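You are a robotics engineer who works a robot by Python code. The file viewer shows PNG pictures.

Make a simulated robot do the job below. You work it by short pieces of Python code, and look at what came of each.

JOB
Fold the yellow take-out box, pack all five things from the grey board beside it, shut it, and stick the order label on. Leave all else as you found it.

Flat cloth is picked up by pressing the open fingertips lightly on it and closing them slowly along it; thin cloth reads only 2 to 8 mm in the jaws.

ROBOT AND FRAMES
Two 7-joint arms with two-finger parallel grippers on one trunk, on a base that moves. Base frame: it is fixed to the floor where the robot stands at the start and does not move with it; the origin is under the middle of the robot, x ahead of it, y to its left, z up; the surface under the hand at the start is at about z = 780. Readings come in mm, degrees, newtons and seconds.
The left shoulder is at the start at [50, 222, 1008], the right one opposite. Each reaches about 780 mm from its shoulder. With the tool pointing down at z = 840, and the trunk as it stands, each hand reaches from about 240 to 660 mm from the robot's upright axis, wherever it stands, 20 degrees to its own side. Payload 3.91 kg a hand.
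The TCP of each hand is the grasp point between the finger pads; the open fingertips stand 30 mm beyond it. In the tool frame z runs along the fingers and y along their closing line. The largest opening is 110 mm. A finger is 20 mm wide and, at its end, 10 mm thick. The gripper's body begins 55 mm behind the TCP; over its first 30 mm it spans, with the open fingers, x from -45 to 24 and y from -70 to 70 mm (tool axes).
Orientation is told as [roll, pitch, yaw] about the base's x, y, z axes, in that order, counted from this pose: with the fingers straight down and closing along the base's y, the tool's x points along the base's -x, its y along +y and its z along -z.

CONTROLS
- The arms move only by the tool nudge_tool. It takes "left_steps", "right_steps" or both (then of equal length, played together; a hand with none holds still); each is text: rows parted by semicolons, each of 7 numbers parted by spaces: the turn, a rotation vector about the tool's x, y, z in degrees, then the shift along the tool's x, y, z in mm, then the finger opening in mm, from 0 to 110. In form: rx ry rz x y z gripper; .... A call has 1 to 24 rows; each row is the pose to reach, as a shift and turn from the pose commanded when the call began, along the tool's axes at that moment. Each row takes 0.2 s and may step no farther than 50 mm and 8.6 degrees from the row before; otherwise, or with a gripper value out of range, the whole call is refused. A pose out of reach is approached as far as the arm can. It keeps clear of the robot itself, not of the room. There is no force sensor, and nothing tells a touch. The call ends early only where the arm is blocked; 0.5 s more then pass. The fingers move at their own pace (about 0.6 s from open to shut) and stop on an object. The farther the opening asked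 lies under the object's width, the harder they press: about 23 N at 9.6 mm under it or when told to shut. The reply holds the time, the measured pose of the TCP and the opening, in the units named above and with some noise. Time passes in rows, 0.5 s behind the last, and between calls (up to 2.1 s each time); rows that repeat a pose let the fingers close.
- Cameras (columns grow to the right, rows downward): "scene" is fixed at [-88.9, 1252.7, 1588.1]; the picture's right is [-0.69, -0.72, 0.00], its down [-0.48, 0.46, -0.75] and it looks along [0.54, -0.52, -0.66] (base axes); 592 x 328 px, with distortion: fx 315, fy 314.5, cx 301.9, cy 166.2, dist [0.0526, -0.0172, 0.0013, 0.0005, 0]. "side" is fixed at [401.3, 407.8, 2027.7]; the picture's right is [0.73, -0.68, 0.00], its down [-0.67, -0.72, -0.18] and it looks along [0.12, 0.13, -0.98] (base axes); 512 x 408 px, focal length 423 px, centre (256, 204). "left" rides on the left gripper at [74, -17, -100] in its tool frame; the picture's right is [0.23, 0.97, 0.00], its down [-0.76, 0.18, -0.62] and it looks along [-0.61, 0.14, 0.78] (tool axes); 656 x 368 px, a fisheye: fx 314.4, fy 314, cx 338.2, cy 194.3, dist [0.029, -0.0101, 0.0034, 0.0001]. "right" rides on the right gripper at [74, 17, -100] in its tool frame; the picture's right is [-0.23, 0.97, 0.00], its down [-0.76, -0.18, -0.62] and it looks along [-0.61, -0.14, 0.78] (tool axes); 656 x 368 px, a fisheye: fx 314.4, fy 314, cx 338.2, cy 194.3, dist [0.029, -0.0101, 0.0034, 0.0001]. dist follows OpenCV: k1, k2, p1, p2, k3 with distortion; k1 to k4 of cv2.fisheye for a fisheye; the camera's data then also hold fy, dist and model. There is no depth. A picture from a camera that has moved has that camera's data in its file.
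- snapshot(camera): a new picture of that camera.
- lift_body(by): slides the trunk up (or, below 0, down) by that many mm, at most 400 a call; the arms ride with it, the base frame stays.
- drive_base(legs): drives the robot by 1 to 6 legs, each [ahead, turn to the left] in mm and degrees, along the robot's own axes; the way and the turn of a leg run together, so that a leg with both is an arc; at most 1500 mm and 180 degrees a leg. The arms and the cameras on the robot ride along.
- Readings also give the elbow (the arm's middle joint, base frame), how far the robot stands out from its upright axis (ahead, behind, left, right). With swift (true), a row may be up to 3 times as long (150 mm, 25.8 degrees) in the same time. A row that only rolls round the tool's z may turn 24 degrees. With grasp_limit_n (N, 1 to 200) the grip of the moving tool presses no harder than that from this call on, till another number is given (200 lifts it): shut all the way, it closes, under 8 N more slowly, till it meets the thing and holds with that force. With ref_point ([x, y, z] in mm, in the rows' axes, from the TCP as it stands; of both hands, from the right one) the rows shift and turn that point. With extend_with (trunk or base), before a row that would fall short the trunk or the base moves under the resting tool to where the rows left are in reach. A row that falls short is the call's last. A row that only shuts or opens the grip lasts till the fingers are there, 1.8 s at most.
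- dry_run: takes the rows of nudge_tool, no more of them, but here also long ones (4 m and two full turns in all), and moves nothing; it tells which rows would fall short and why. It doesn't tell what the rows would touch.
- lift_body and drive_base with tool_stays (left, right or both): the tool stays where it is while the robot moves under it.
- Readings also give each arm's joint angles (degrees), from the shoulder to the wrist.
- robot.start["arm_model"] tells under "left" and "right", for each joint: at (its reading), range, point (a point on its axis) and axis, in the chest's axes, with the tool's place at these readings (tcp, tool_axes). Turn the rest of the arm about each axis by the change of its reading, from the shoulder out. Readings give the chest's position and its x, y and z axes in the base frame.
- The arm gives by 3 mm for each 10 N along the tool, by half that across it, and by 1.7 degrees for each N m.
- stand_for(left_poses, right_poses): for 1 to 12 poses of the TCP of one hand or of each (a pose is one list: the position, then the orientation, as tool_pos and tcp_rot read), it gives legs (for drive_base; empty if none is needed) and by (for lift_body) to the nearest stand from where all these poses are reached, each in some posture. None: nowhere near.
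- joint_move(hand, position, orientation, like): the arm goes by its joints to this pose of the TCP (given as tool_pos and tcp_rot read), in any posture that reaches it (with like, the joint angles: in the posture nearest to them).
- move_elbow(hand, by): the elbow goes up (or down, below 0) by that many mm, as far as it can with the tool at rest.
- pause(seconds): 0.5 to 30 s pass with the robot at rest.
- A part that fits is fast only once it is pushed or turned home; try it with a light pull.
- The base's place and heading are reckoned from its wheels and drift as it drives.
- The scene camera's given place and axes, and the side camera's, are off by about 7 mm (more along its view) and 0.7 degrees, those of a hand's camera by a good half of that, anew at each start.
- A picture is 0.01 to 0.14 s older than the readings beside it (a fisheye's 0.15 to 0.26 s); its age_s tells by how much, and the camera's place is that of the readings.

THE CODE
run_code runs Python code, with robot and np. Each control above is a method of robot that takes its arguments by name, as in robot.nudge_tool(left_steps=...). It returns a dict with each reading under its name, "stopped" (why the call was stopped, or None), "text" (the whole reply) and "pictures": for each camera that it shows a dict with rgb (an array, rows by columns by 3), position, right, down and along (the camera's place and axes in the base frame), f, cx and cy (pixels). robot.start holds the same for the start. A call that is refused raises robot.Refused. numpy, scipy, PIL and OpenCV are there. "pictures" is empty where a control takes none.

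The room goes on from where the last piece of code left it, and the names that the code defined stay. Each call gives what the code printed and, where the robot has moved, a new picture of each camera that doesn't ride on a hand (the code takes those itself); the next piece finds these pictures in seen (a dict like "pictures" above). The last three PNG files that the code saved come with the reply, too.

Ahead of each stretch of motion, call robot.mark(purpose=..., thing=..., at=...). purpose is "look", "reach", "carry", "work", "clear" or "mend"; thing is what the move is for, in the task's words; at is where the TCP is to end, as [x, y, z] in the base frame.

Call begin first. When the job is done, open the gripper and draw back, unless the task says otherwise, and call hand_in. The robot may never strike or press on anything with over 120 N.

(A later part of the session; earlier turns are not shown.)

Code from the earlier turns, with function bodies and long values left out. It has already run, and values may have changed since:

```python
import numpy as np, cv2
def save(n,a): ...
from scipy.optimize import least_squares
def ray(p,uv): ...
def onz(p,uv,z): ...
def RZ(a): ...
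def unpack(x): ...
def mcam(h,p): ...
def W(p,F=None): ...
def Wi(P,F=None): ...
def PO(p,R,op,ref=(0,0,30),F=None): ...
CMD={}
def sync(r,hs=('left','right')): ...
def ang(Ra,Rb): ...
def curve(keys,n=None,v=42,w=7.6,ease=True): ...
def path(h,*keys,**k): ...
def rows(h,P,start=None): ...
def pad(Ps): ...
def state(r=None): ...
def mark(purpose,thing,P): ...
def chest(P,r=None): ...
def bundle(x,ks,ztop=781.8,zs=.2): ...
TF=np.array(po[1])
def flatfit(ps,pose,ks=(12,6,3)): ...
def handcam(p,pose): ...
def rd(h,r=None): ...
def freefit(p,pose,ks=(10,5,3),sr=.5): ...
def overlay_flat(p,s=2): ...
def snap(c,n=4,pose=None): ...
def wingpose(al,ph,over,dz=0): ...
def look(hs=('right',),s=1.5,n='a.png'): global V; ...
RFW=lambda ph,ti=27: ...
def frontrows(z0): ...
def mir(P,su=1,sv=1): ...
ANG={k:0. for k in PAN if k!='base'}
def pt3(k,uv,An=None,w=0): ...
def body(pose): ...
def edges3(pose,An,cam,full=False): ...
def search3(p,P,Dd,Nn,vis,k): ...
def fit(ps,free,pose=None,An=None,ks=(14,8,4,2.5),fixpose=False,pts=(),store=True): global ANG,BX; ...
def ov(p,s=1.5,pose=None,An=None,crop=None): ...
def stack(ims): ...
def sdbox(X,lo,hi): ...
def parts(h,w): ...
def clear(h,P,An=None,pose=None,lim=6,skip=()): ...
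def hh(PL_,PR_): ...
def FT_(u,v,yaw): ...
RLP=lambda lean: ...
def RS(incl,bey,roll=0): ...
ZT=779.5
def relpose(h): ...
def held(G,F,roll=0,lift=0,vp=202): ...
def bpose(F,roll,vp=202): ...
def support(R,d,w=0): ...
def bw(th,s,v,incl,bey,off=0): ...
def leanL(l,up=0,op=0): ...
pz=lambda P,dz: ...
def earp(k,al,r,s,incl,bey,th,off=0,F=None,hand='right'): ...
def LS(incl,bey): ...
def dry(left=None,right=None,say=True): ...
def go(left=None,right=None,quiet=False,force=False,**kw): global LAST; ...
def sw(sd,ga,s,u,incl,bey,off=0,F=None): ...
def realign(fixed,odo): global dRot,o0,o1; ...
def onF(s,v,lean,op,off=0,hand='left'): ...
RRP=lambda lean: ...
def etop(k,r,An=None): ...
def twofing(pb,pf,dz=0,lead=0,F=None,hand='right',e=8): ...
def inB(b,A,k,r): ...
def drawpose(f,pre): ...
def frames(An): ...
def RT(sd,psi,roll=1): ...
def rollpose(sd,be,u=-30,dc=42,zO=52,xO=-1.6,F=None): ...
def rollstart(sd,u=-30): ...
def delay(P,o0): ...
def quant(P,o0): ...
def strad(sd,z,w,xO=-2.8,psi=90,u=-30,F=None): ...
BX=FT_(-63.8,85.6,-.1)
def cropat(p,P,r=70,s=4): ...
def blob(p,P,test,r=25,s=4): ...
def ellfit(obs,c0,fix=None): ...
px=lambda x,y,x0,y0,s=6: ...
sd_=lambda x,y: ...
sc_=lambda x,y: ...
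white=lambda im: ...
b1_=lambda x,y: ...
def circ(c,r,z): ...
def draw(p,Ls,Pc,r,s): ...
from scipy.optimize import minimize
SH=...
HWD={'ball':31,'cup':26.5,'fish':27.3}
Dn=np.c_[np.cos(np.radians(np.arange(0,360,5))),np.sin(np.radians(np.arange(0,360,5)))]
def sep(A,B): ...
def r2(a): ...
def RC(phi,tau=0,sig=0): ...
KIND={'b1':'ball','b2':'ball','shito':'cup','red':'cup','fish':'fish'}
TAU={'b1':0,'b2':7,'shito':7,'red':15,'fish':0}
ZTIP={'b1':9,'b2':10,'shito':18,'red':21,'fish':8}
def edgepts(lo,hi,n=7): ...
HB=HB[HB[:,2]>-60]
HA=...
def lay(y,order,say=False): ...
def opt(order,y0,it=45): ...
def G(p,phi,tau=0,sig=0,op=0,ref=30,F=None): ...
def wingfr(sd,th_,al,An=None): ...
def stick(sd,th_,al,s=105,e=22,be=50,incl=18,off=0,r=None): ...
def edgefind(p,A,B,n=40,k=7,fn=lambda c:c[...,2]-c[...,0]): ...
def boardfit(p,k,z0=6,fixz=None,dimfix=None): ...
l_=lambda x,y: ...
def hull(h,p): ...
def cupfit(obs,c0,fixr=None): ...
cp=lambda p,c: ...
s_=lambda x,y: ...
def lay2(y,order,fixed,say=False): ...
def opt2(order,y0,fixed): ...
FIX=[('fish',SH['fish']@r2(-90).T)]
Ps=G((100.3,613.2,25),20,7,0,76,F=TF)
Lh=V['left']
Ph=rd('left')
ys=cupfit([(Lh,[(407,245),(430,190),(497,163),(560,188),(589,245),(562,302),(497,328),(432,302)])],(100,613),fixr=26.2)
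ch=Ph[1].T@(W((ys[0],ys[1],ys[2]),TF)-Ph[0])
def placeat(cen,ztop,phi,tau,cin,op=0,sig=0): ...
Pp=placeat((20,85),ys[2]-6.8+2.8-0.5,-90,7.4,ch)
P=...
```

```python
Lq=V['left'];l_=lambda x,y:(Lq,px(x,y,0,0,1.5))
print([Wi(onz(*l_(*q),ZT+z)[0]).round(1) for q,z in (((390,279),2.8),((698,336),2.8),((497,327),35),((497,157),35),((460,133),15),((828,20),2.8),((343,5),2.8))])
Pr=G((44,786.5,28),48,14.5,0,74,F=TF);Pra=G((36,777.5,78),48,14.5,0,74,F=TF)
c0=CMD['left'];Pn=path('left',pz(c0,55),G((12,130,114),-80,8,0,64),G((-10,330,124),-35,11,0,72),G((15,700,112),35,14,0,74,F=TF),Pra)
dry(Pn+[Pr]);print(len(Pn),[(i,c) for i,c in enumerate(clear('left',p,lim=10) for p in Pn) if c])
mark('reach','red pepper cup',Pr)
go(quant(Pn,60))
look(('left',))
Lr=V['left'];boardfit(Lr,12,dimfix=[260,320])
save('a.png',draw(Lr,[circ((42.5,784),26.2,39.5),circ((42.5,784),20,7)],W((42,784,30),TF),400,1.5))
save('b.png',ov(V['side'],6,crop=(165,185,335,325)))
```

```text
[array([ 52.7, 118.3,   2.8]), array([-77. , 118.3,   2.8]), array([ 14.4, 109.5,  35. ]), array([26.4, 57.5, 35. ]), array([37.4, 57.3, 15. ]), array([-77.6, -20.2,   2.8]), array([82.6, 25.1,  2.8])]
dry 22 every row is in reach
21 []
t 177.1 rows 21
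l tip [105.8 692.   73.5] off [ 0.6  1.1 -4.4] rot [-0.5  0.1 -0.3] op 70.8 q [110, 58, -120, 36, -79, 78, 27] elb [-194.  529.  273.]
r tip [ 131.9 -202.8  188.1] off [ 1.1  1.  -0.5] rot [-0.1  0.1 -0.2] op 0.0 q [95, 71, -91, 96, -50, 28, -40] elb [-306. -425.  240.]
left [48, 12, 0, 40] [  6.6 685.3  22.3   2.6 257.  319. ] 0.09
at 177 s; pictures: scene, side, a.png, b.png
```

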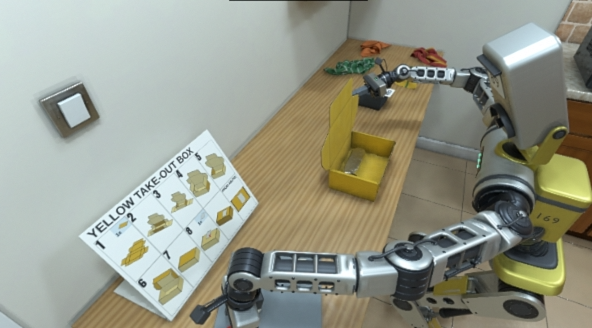

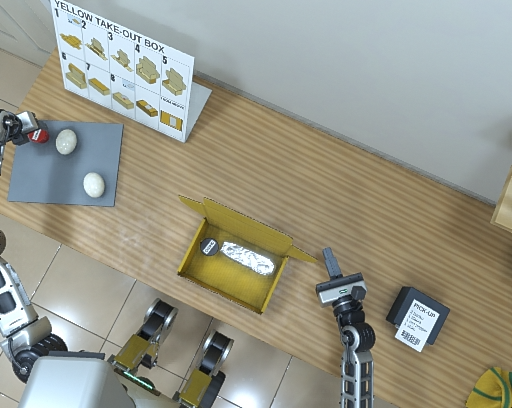

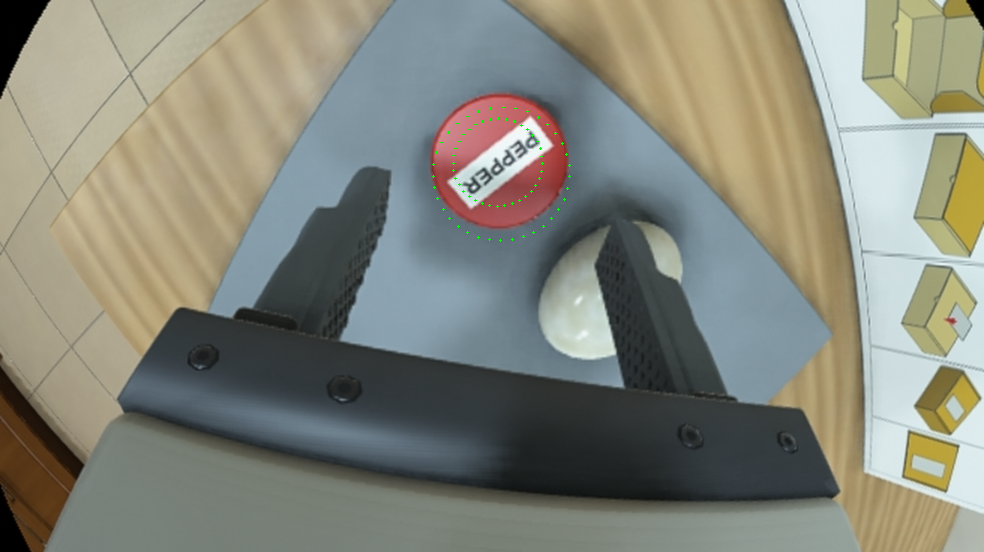

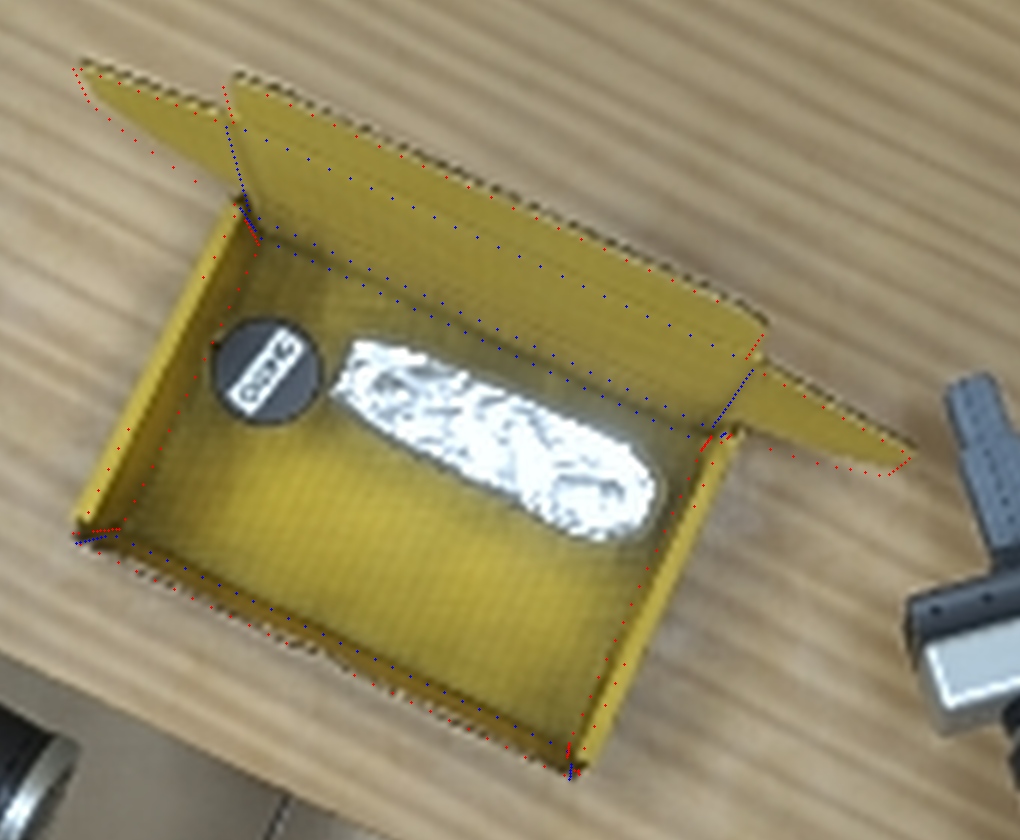

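```python
yr=cupfit([(Lr,[(432,160),(452,113),(500,94),(548,114),(569,162),(548,208),(500,228),(452,208)])],(45,787),fixr=26.2)
print(Wi(onz(Lr,px(500,161,0,0,1.5),ZT+39)[0],TF))
R=RZ(TF[2])@RC(48,14.5);off=rd('left')[0]-CMD['left'][0]
Pr=(W((yr[0],yr[1],38.5),TF)-R@[0,0,14]-off,R,CMD['left'][2]);print(Wi(Pr[0]+R@[0,0,30],TF).round(1))
mark('reach','red pepper cup',Pr)
go(path('left',Pr,n=3)+[Pr,(Pr[0],Pr[1],0)],grasp_limit_n=10)
print(Wi(rd('left')[0]+rd('left')[1]@[0,0,30],TF).round(1))
look(('left',))
```

```text
[ 44.6 788.5  38.   26. ] 0.18
[ 44.66168132 789.33221027  39.        ]
[ 46.7 790.5  27.5]
t 179.4 rows 5
l tip [116.2 704.1  21.8] off [ 0.1  0.2 -5.6] rot [-0.4 -0.  -0.4] op 52.1 q [98, 52, -117, 22, -73, 73, 20] elb [-163.  510.  242.]
r tip [ 131.8 -202.8  188. ] off [ 1.1  1.  -0.6] rot [-0.1  0.1 -0.1] op 0.0 q [95, 71, -91, 96, -50, 28, -40] elb [-306. -425.  240.]
[ 46.8 790.5  21.8]
at 179 s; pictures: scene, side, a.png
```

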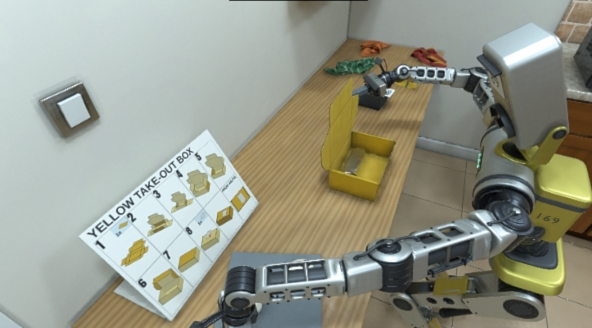

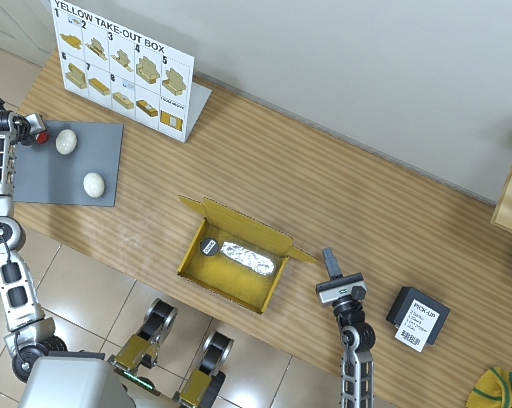

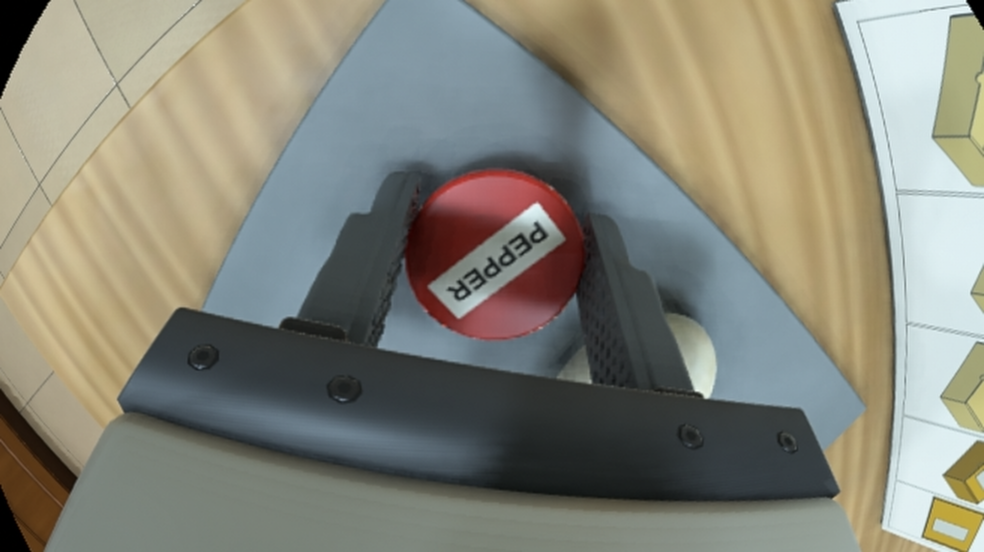

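```python
Lh=V['left'];Ph=rd('left')
yr=cupfit([(Lh,[(405,253),(430,195),(493,169),(557,193),(586,253),(560,313),(494,340),(430,313)])],(45,788),fixr=26.2)
ch=Ph[1].T@(W(yr[:3],TF)-Ph[0]);print('cup top in tool',ch.round(1),'tilt',np.degrees(np.arccos(-Ph[1][2,2])).round(1));ch[1]=0
BX[:2]=W((2,-.5,0))[:2];ANG.update(F=85.5,B=90,lid=-6)
Pp=placeat((-43,75),34.3,0,14.3,ch);print(Wi(Pp[0]+Pp[1]@[0,0,30]).round(1))
P=path('left',G((36,778,72),47,14.5,0,0,F=TF),G((-15,660,114),35,14.4,0,0,F=TF),G((-45,230,124),7,14.3,0,0),pz(Pp,98),pz(Pp,45),pz(Pp,8))+[pz(Pp,2),Pp]
print(len(P),[(i,c) for i,c in enumerate(clear('left',(p[0],p[1],54),lim=8) for p in P) if c])
for p in P[-8:]: print(Wi(p[0]+p[1]@ch).round())
mark('carry','red pepper cup',Pp)
go(P)
go([(P[-1][0],P[-1][1],58)])
look(('left','right'))
```

```text
[ 41.4 785.3  39.8  26. ] 0.2
cup top in tool [-2.8 -0.4 10.8] tilt 14.2
[-35.5  75.   16.4]
24 [(19, ['f-tip/rL 7']), (20, ['f-tip/IL 7', 'f-/rL 4']), (21, ['f-tip/IL 7', 'f-/rL 4']), (22, ['f-tip/IL 7', 'f-/rL 4', 'body/F 8']), (23, ['f-tip/IL 7', 'f-/rL 4', 'body/F 6'])]
[-51. 131. 140.]
[-46.  92. 137.]
[-43.  75. 132.]
[-43.  75.  99.]
[-43.  75.  59.]
[-43.  75.  42.]
[-43.  75.  36.]
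[-43.  75.  34.]
t 184.4 rows 24
l tip [-35.4  76.   16.8] off [0.1 1.3 0.5] rot [-0.6  0.1  0.2] op 52.1 q [115, 15, -115, 111, -88, 66, 97] elb [-107.  344.  344.]
r tip [ 129.8 -202.3  188.3] off [ 1.   1.  -0.3] rot [-0.1  0.1 -0.2] op 0.0 q [97, 71, -94, 96, -49, 27, -41] elb [-306. -426.  244.]
t 185.6 rows 1
l tip [-36.3  75.2  16.2] off [-0.8  0.5 -0.1] rot [-0.5  0.1  0.1] op 57.8 q [115, 15, -115, 111, -88, 66, 97] elb [-104.  338.  341.]
r tip [ 129.9 -202.2  188.1] off [ 1.2  1.1 -0.5] rot [-0.1  0.1 -0.1] op 0.0 q [97, 71, -94, 96, -49, 27, -41] elb [-306. -426.  244.]
at 186 s; pictures: scene, side, a.png
```

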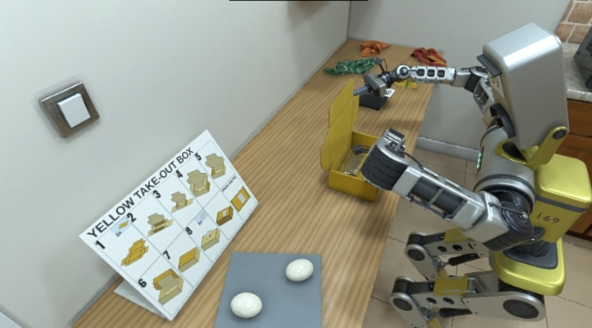

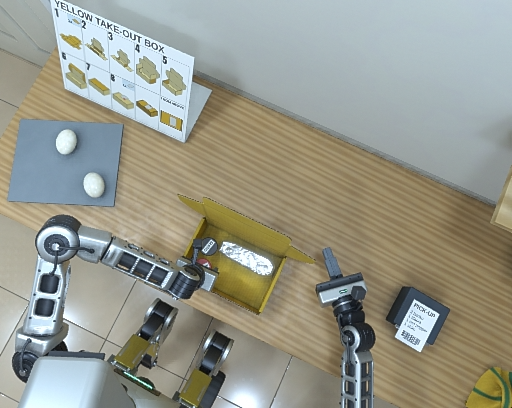

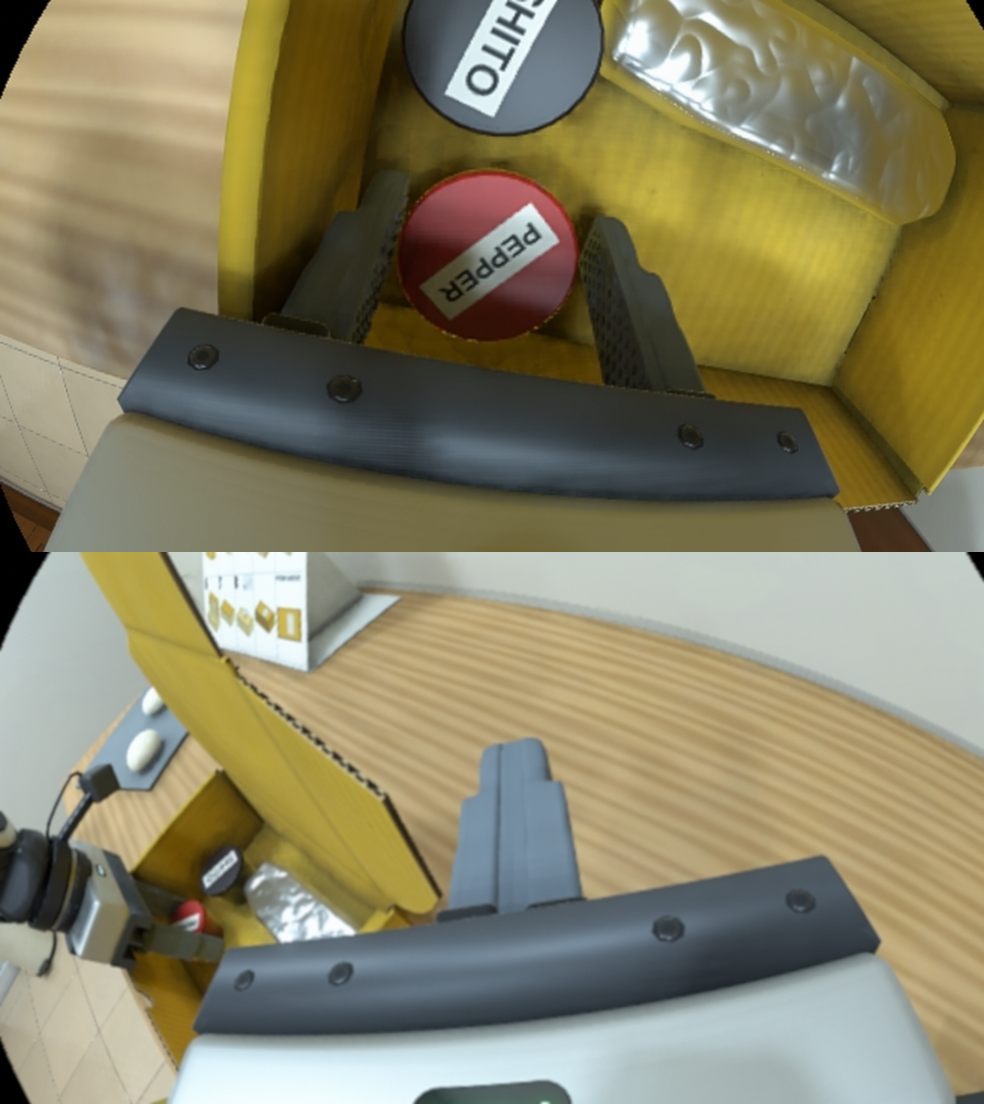

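```python
Lq=V['left'];l_=lambda x,y:(Lq,px(x,y,0,0,1.5))
for n,q,z in (('FR floor',(833,386),2.8),('front floor',(590,344),2.8),('front floor',(385,307),2.8),('right floor',(897,240),2.8),('BR floor',(948,106),2.8),('left floor',(362,190),2.8),('left floor',(390,20),2.8),('left top in',(252,300),86),('left top in',(288,10),86),('left top out',(219,300),85),('front top R',(916,501),84),('right top in',(928,490),86),('right top in',(982,418),86),('fish',(905,222),18),('fish',(850,204),18),('fish',(700,130),18),('fish',(603,72),18),('fish',(955,155),15),('red',(489,255),35),('shito',(503,135),35)):
    print(n,Wi(onz(*l_(*q),ZT+z)[0]).round(1))
po,A2=fit([V['side'],V['scene'],V['right']],['lid','wL','wR','tuck'],store=False);print(Wi([*po[:2],ZT]),po[2]-BX[2])
save('a.png',stack([ov(Lq,1.5),ov(V['right'],1.5)]))
save('b.png',ov(V['side'],6,crop=(165,185,335,325)))
```

```text
FR floor [ -84.3 -118.1    2.8]
front floor [-81.6  27.1   2.8]
front floor [-81.5 108.4   2.8]
right floor [  -1.1 -113.5    2.8]
BR floor [  72.1 -119.8    2.8]
left floor [-39.  122.6   2.8]
left floor [ 18.9 123.8   2.8]
left top in [-42.2 125.3  86. ]
left top in [  9. 124.  86.]
left top out [-44.3 133.   85. ]
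front top R [ -91.1 -113.6   84. ]
right top in [ -82.9 -112.    86. ]
right top in [ -45.9 -116.6   86. ]
fish [  8.  -94.5  18. ]
fish [  4.5 -55.7  18. ]
fish [ 8.6 19.9 18. ]
fish [16.3 56.2 18. ]
fish [  48.8 -120.1   15. ]
red [-42.4  78.2  35. ]
shito [-8.7 82.1 35. ]
['si', 'sc', 'ri'] [100, 151, 106] T [-60.6  89.1] -0.52 [] {'lid': (-6.8, 9), 'wL': (-0.0, 56), 'wR': (0.3, 59), 'tuck': (4.0, 101)} med 0.63
[-0.02467945  4.25594803  0.        ] -1.067094599436782
at 186 s; pictures: a.png, b.png
```

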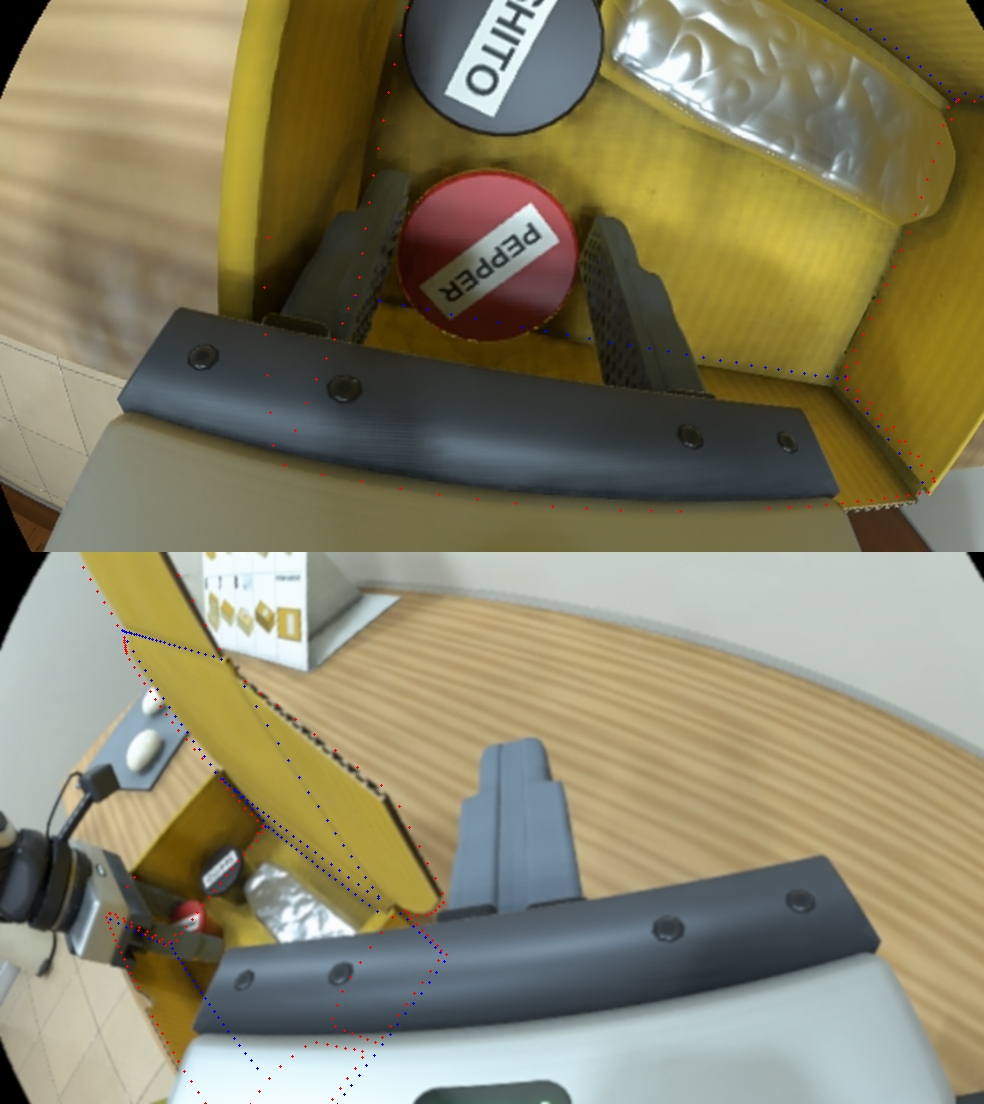

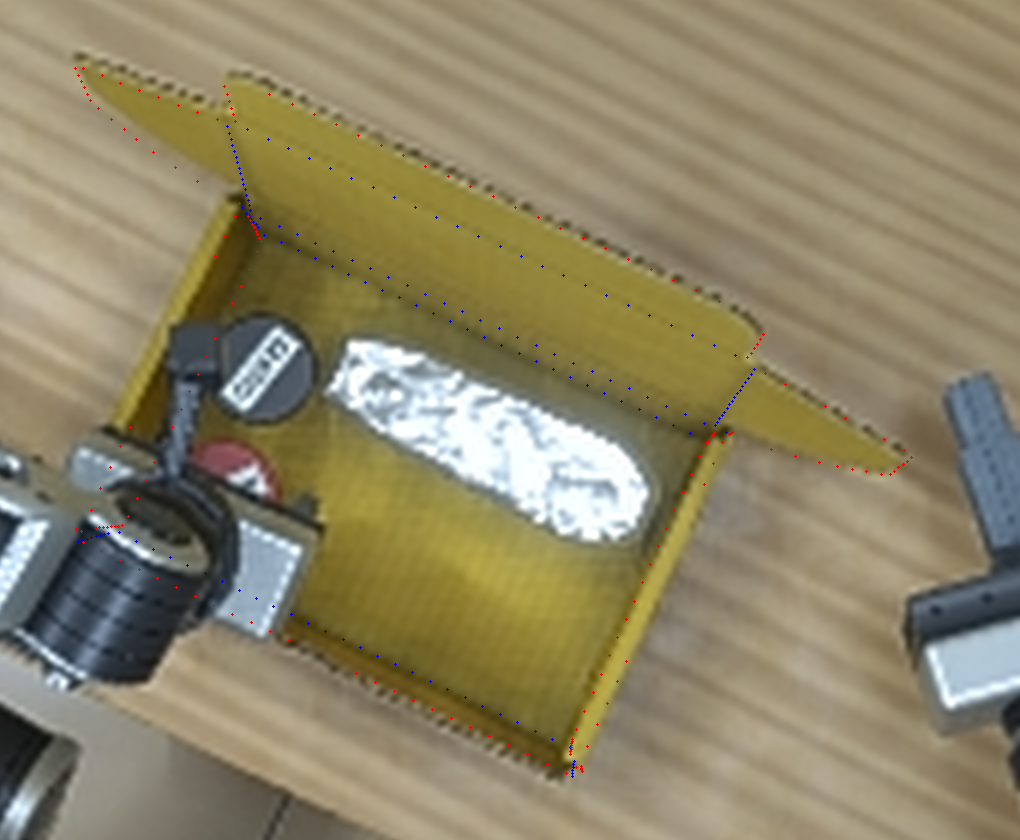

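```python
old=BX.copy();BX[:2]=W((-1.2,4.2,0))[:2];BX[2]-=1.0
print([Wi(W(q,old)).round(1) for q in ((-42.4,78.2,0),(8,-94.5,0),(4.5,-55.7,0),(8.6,19.9,0),(-84.3,-118.1,0),(-39,122.6,0))])
c0=CMD['left'];up=lambda P,d,dv=0:(P[0]-d*P[1][:,2]+RZ(BX[2])@[0,dv,0],P[1],P[2])
Pb1=G((-21.5,562.5,13),45,0,0,84,F=TF);Pb1a=pz(Pb1,62)
Pn=path('left',up(c0,50,-1.5),G((-52,110,112),4,12,0,62),G((-25,300,118),25,5,0,78),G((-24,540,104),43,0,0,84,F=TF),Pb1a)
print(len(Pn),[(i,c) for i,c in enumerate(clear('left',p,lim=10) for p in Pn) if c])
mark('reach','first kenkey ball',Pb1)
go(quant(Pn,58))
look(('left',))
Lb=V['left'];boardfit(Lb,12,dimfix=[260,320])
def ell(y,z=None): t=np.radians(np.arange(0,360,10));return np.array([W((*(y[:2]+r2(y[3])@[y[4]*np.cos(a),y[5]*np.sin(a)]),z or y[2]),TF) for a in t])
save('a.png',draw(Lb,[ell(np.array([-21.5,562.5,25,45,39.3,29.3]))],W((-21,562,30),TF),400,1.5))
save('b.png',ov(V['side'],6,crop=(165,185,335,325)))
```

```text
[array([-42.5,  73.3,   0. ]), array([ 10.9, -98.5,   0. ]), array([  6.7, -59.8,   0. ]), array([ 9.5, 15.9,  0. ]), array([ -81. , -123.7,    0. ]), array([-39.9, 117.7,   0. ])]
14 [(0, ['f-/IL 9']), (1, ['f-tip/IL 8'])]
t 188.9 rows 14
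l tip [ 37.3 475.4  72.1] off [ 0.7  1.7 -2.9] rot [-0.1  0.1 -0.1] op 82.7 q [122, 64, -122, 84, -76, 89, 63] elb [-243.  545.  294.]
r tip [ 134.6 -204.1  188.1] off [ 1.1  1.  -0.5] rot [-0.1  0.1 -0.1] op 0.0 q [97, 71, -94, 96, -49, 27, -41] elb [-297. -435.  242.]
left [0, 44, 53, 0] [ 66.1 802.7  22.7 173.  257.  319. ] 0.04
at 189 s; pictures: scene, side, a.png, b.png
```

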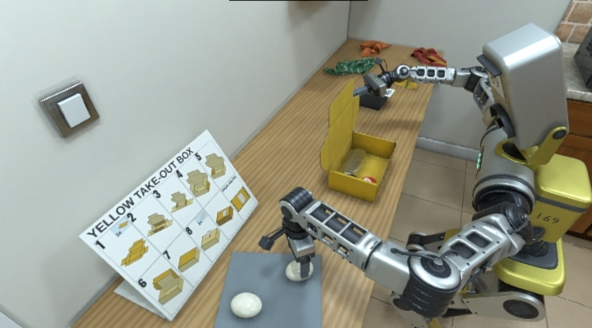

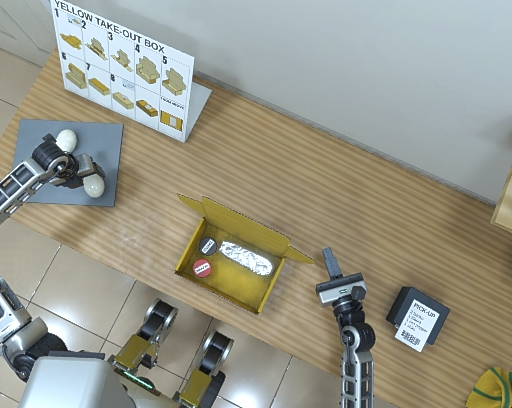

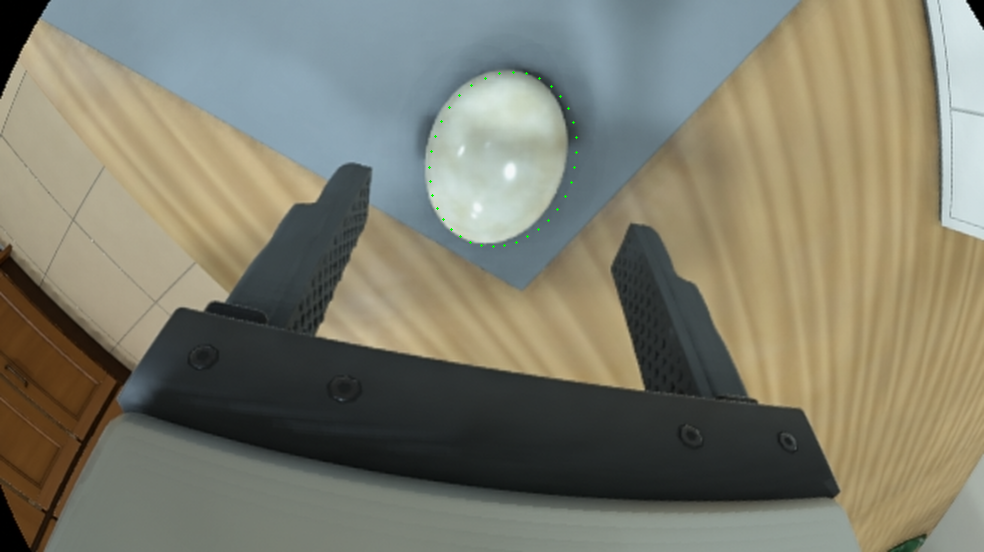

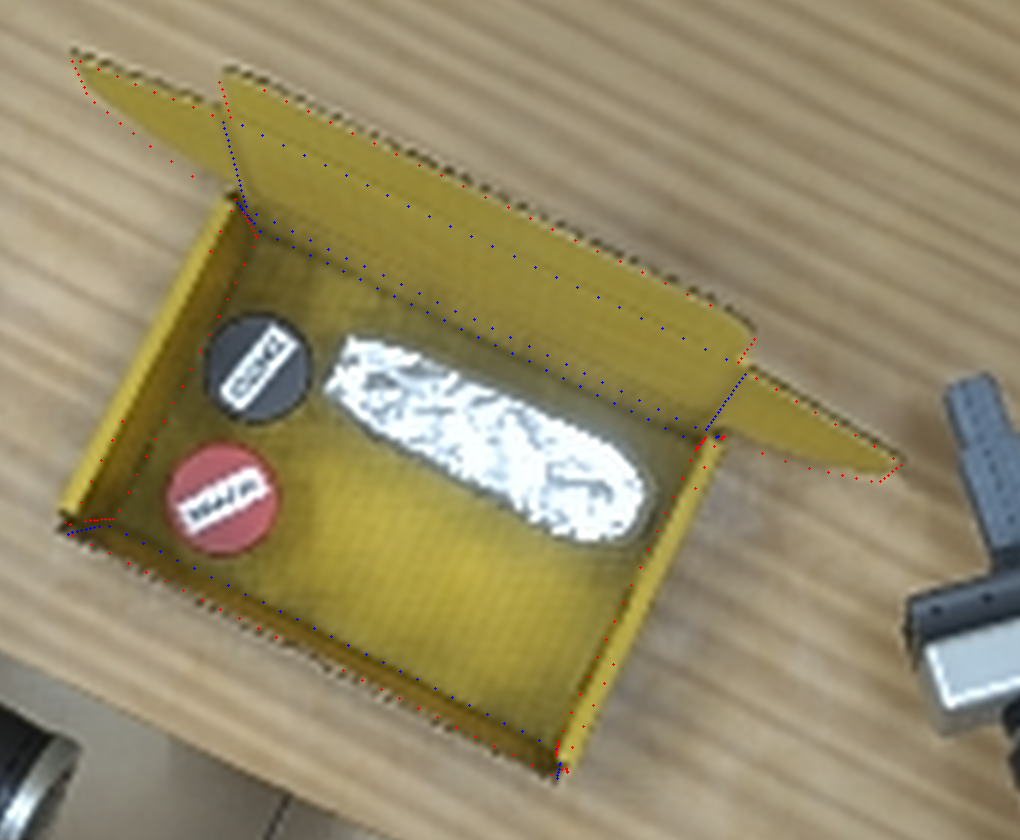

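```python
def ballfit(p,c,y0,F=TF,z=25):
    U=np.array([px(*q,0,0,1.5) for q in c])
    def f(y):
        Rm=RZ(y[2]+F[2]);ax=np.array([y[3],y[4],20]);d=(ray(p,U)@Rm)/ax;o_=((p['position']-W((y[0],y[1],z),F))@Rm)/ax;d/=np.linalg.norm(d,axis=1,keepdims=True)
        return (np.linalg.norm(np.cross(o_,d),axis=1)-1)*33
    s=least_squares(f,[*y0,39,29]);print(s.x.round(1),np.std(s.fun).round(2));return s.x
yb=ballfit(Lb,[(508,70),(548,88),(568,140),(550,205),(490,243),(445,222),(425,165),(450,98)],(-22,563,45))
off=rd('left')[0]-CMD['left'][0];Pb1=G((yb[0],yb[1],11.5),yb[2],0,0,CMD['left'][2],F=TF);Pb1=(Pb1[0]-off,Pb1[1],Pb1[2])
mark('reach','first kenkey ball',Pb1)
go(path('left',Pb1,n=3)+[Pb1,(Pb1[0],Pb1[1],0)],grasp_limit_n=12)
print(Wi(rd('left')[0]+rd('left')[1]@[0,0,30],TF).round(1))
look(('left',))
```

```text
[-22.3 565.9  45.   37.6  28.1] 0.14
t 191.1 rows 5
l tip [ 34.4 477.6  11.5] off [-0.6  2.3 -2.9] rot [-0.5 -0.1 -0.1] op 56.3 q [115, 66, -123, 86, -79, 80, 64] elb [-241.  549.  275.]
r tip [ 134.6 -204.1  188. ] off [ 1.1  1.  -0.6] rot [-0.1  0.1 -0.1] op 0.0 q [97, 71, -94, 96, -49, 27, -41] elb [-297. -435.  242.]
[-23.6 566.3  11.5]
at 191 s; pictures: scene, side, a.png
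```

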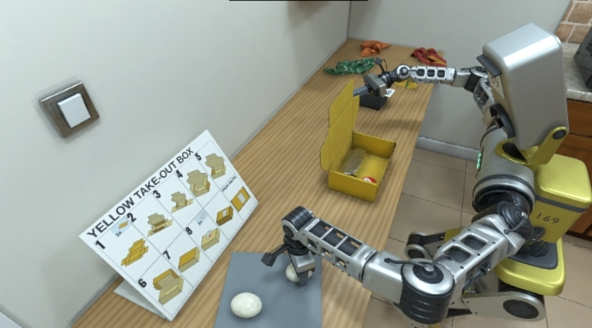

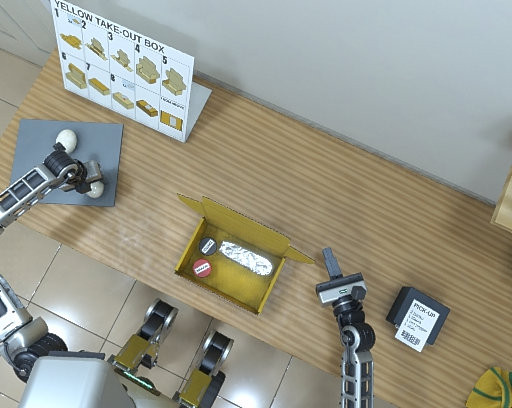

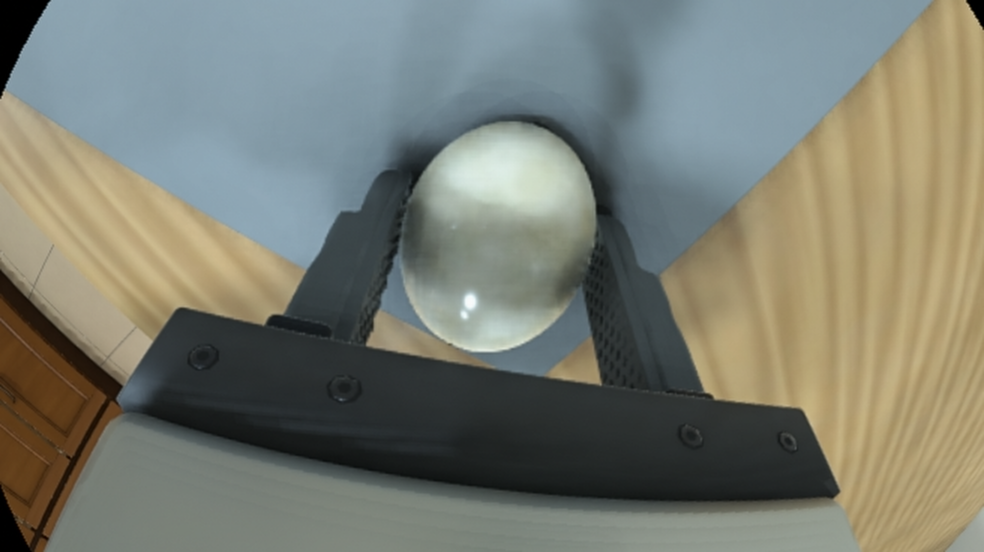

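```python
Lh=V['left'];Ph=rd('left')
yb=ballfit(Lh,[(513,121),(570,145),(597,215),(572,300),(490,352),(428,325),(400,240),(432,160)],(-22,565,45))
ch=Ph[1].T@(W((yb[0],yb[1],25),TF)-Ph[0]);print(ch.round(1));ch[1]=0
Pp=placeat((-34.5,-69),25-7+2.8-.3,0,0,ch,sig=-3);print(Wi(Pp[0]+Pp[1]@[0,0,30]).round(1))
P=path('left',G((-25,558,62),44,0,0,0,F=TF),G((-45,440,112),33,0,0,0,F=TF),G((-42,110,120),8,0,-2,0),pz(Pp,100),pz(Pp,45),pz(Pp,8))+[pz(Pp,2),Pp]
print(len(P),[(i,c) for i,c in enumerate(clear('left',(p[0],p[1],57),lim=8) for p in P) if c])
for p in P[-8:]: print(Wi(p[0]+p[1]@ch).round())
mark('carry','first kenkey ball',Pp)
go(P)
go([(P[-1][0],P[-1][1],63)])
look(('left','right'))
```

```text
[-25.6 565.2  45.4  39.   28.4] 0.19
[-2.3 -0.5 16.5]
[-32.2 -69.7   7. ]
22 [(20, ['f-tip/base 5', 'f-tip/table 7']), (21, ['f+tip/base 6', 'f-tip/base 3', 'f-tip/table 5'])]
[-40. -24. 129.]
[-36. -57. 125.]
[-34. -69. 120.]
[-34. -69.  84.]
[-34. -69.  45.]
[-34. -69.  28.]
[-34. -69.  22.]
[-34. -69.  20.]
t 196.0 rows 22
l tip [-31.3 -70.    7. ] off [ 1.  -0.1 -0.1] rot [-0.5  0.1  0.3] op 56.5 q [104, -8, -108, 74, -69, 72, 80] elb [-100.  216.  291.]
r tip [ 134.8 -204.1  188. ] off [ 1.2  1.  -0.6] rot [-0.1  0.1 -0.1] op 0.0 q [97, 71, -94, 96, -49, 27, -41] elb [-297. -435.  242.]
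t 196.5 rows 1
l tip [-31.3 -70.3   7. ] off [ 1.  -0.3 -0.1] rot [-0.6  0.2 -0.3] op 63.5 q [104, -8, -108, 74, -69, 72, 79] elb [-100.  216.  291.]
r tip [ 134.7 -204.   188. ] off [ 1.1  1.1 -0.6] rot [-0.1  0.1 -0.1] op 0.0 q [97, 71, -94, 96, -49, 27, -41] elb [-297. -435.  242.]
at 197 s; pictures: scene, side, a.png
```

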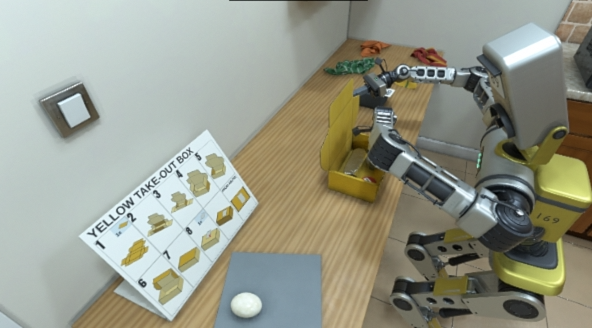

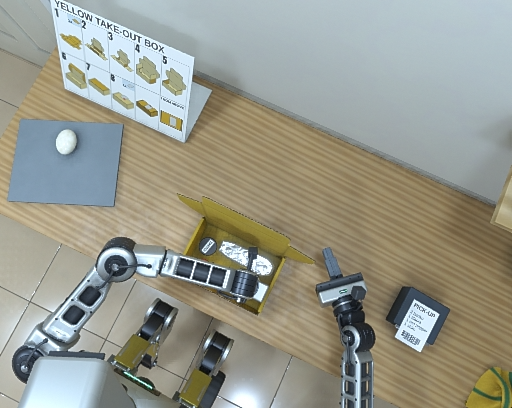

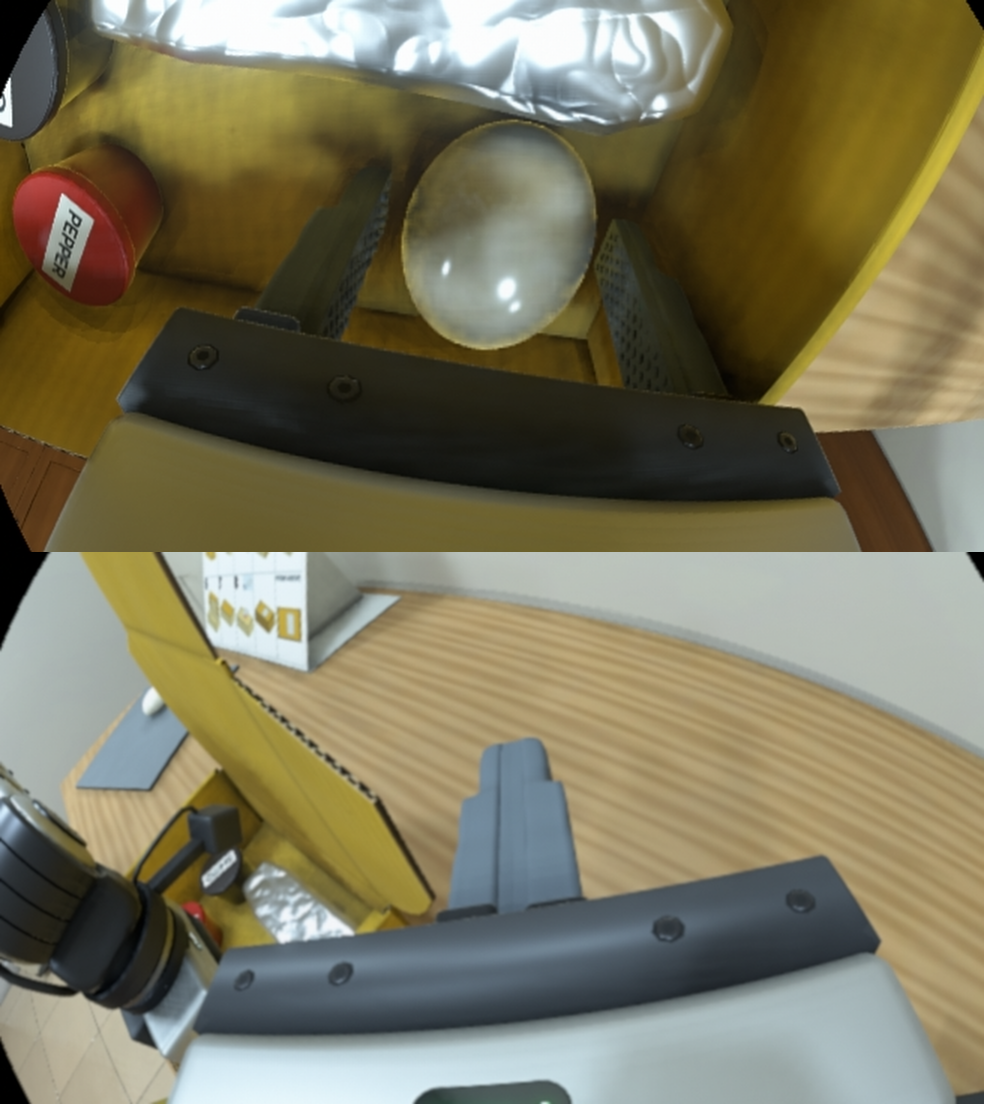

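```python
Lq=V['left'];l_=lambda x,y:(Lq,px(x,y,0,0,1.5))
for n,q,z in (('FR floor',(587,338),2.8),('front floor',(375,311),2.8),('front floor',(145,273),2.8),('right floor',(650,215),2.8),('right top in',(762,398),86),('right top in',(965,60),86),('fish',(610,133),15),('fish',(330,72),15),('red',(73,232),35)):
    print(n,Wi(onz(*l_(*q),ZT+z)[0]).round(1))
c0=CMD['left']
Pb2=G((60,704,15),16,7,0,82,F=TF);Pb2a=G((53,702,78),16,7,0,82,F=TF)
Pn=path('left',up(c0,55,0),G((-34,-30,116),1,0,-2,64),G((-30,250,122),8,3,0,76),G((35,655,104),15,7,0,82,F=TF),Pb2a)
print(len(Pn),[(i,c) for i,c in enumerate(clear('left',p,lim=10) for p in Pn) if c]);dry(Pn+[Pb2])
mark('reach','second kenkey ball',Pb2)
go(quant(Pn,63))
look(('left',))
Lb=V['left']
save('a.png',draw(Lb,[ell(np.array([59,703.5,25,16,38.5,28.3]))],W((59,703,30),TF),400,1.5))
save('b.png',ov(V['side'],6,crop=(165,185,335,325)))
```

```text
FR floor [ -80.6 -118.3    2.8]
front floor [-81.3 -33.1   2.8]
front floor [-80.4  66.2   2.8]
right floor [ -21.  -120.7    2.8]
right top in [ -16.5 -118.6   86. ]
right top in [  57.6 -116.7   86. ]
fish [  6.7 -92.2  15. ]
fish [  8.9 -15.5  15. ]
red [-39.5  66.   35. ]
20 [(0, ['f+tip/IR 9', 'f+/IR 7'])]
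dry 21 every row is in reach
t 201.0 rows 20
l tip [109.5 615.1  72.2] off [-0.4  1.5 -5.8] rot [-0.6  0.1  0.1] op 81.5 q [105, 54, -110, 37, -78, 86, 0] elb [-186.  509.  276.]
r tip [ 134.6 -204.   188.3] off [ 1.1  1.1 -0.3] rot [-0.1  0.1 -0.1] op 0.0 q [97, 71, -94, 96, -48, 27, -41] elb [-301. -432.  241.]
at 201 s; pictures: scene, side, a.png, b.png
```

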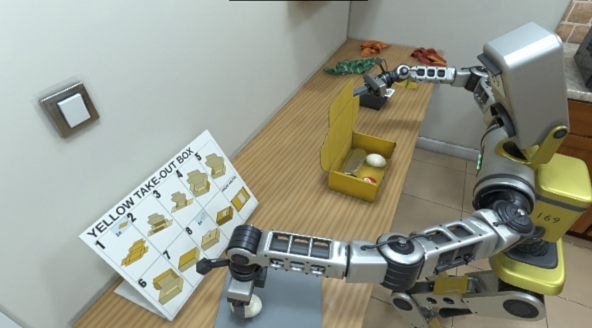

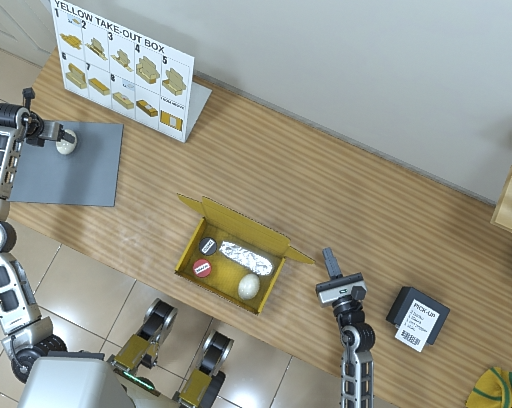

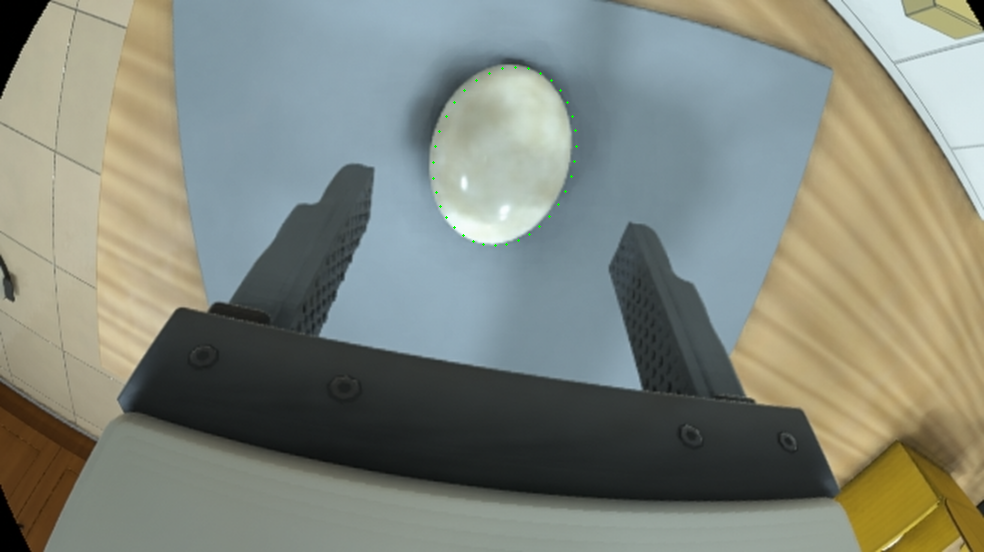

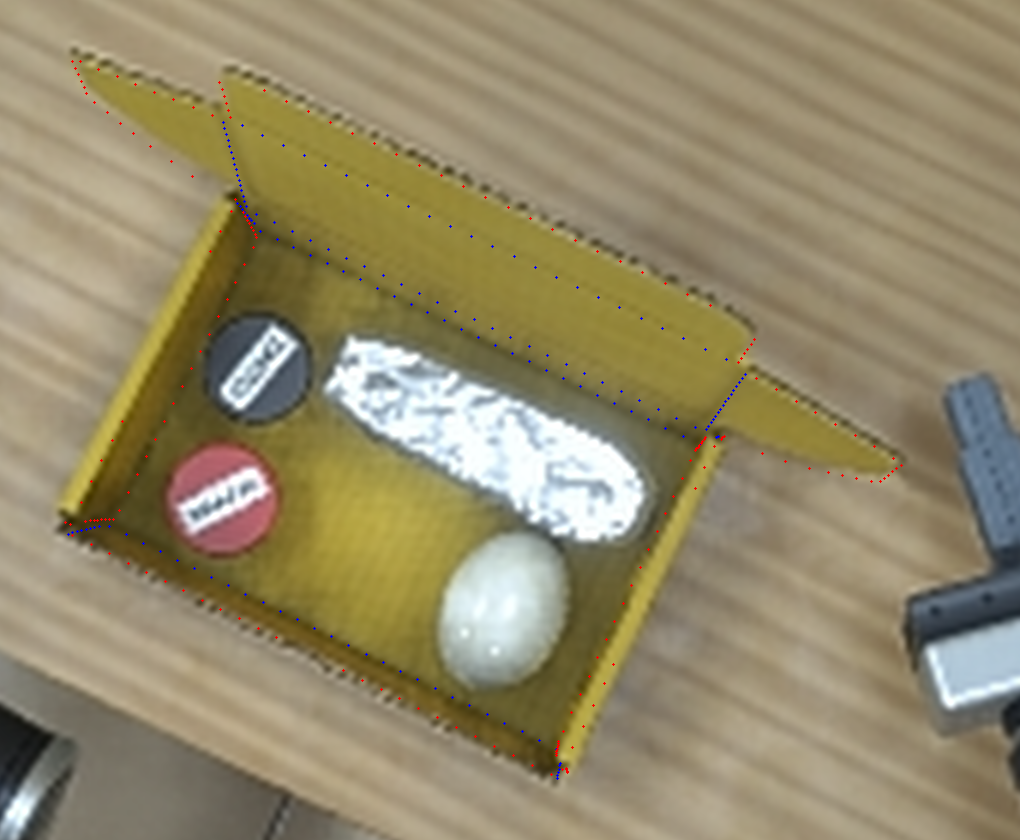

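```python
s_=lambda x,y:(V['side'],px(x,y,165,185,6))
for n,q,z in (('red',(222,498),35),('b1',(504,609),22),('shito',(258,368),35)): print(n,Wi(onz(*s_(*q),ZT+z)[0]).round(1))
yb=ballfit(Lb,[(512,64),(552,82),(571,138),(553,205),(492,244),(448,222),(429,165),(453,95)],(59,704,16))
off=rd('left')[0]-CMD['left'][0];R=RZ(TF[2])@RC(yb[2],7);Pb2=(W((yb[0]-1,yb[1],25),TF)-R@[0,0,17]-off,R,CMD['left'][2])
mark('reach','second kenkey ball',Pb2)
go(path('left',Pb2,n=3)+[Pb2,(Pb2[0],Pb2[1],0)],grasp_limit_n=12)
print(Wi(rd('left')[0]+rd('left')[1]@[0,0,30],TF).round(1))
look(('left',))
```

```text
red [-43.5  73.3  35. ]
b1 [-31.8 -68.8  22. ]
shito [18.5 85.9 35. ]
[ 59.6 706.   16.7  38.1  28. ] 0.18
t 203.2 rows 5
l tip [117.2 617.4  12.7] off [-0.3  0.8 -5.1] rot [-0.3  0.  -0.2] op 56.4 q [97, 52, -109, 33, -76, 79, -1] elb [-175.  509.  247.]
r tip [ 134.6 -204.1  188. ] off [ 1.1  1.  -0.6] rot [-0.1  0.1 -0.1] op 0.0 q [97, 71, -94, 96, -48, 27, -41] elb [-301. -432.  241.]
[ 60.3 705.5  12.7]
at 203 s; pictures: scene, side, a.png
```

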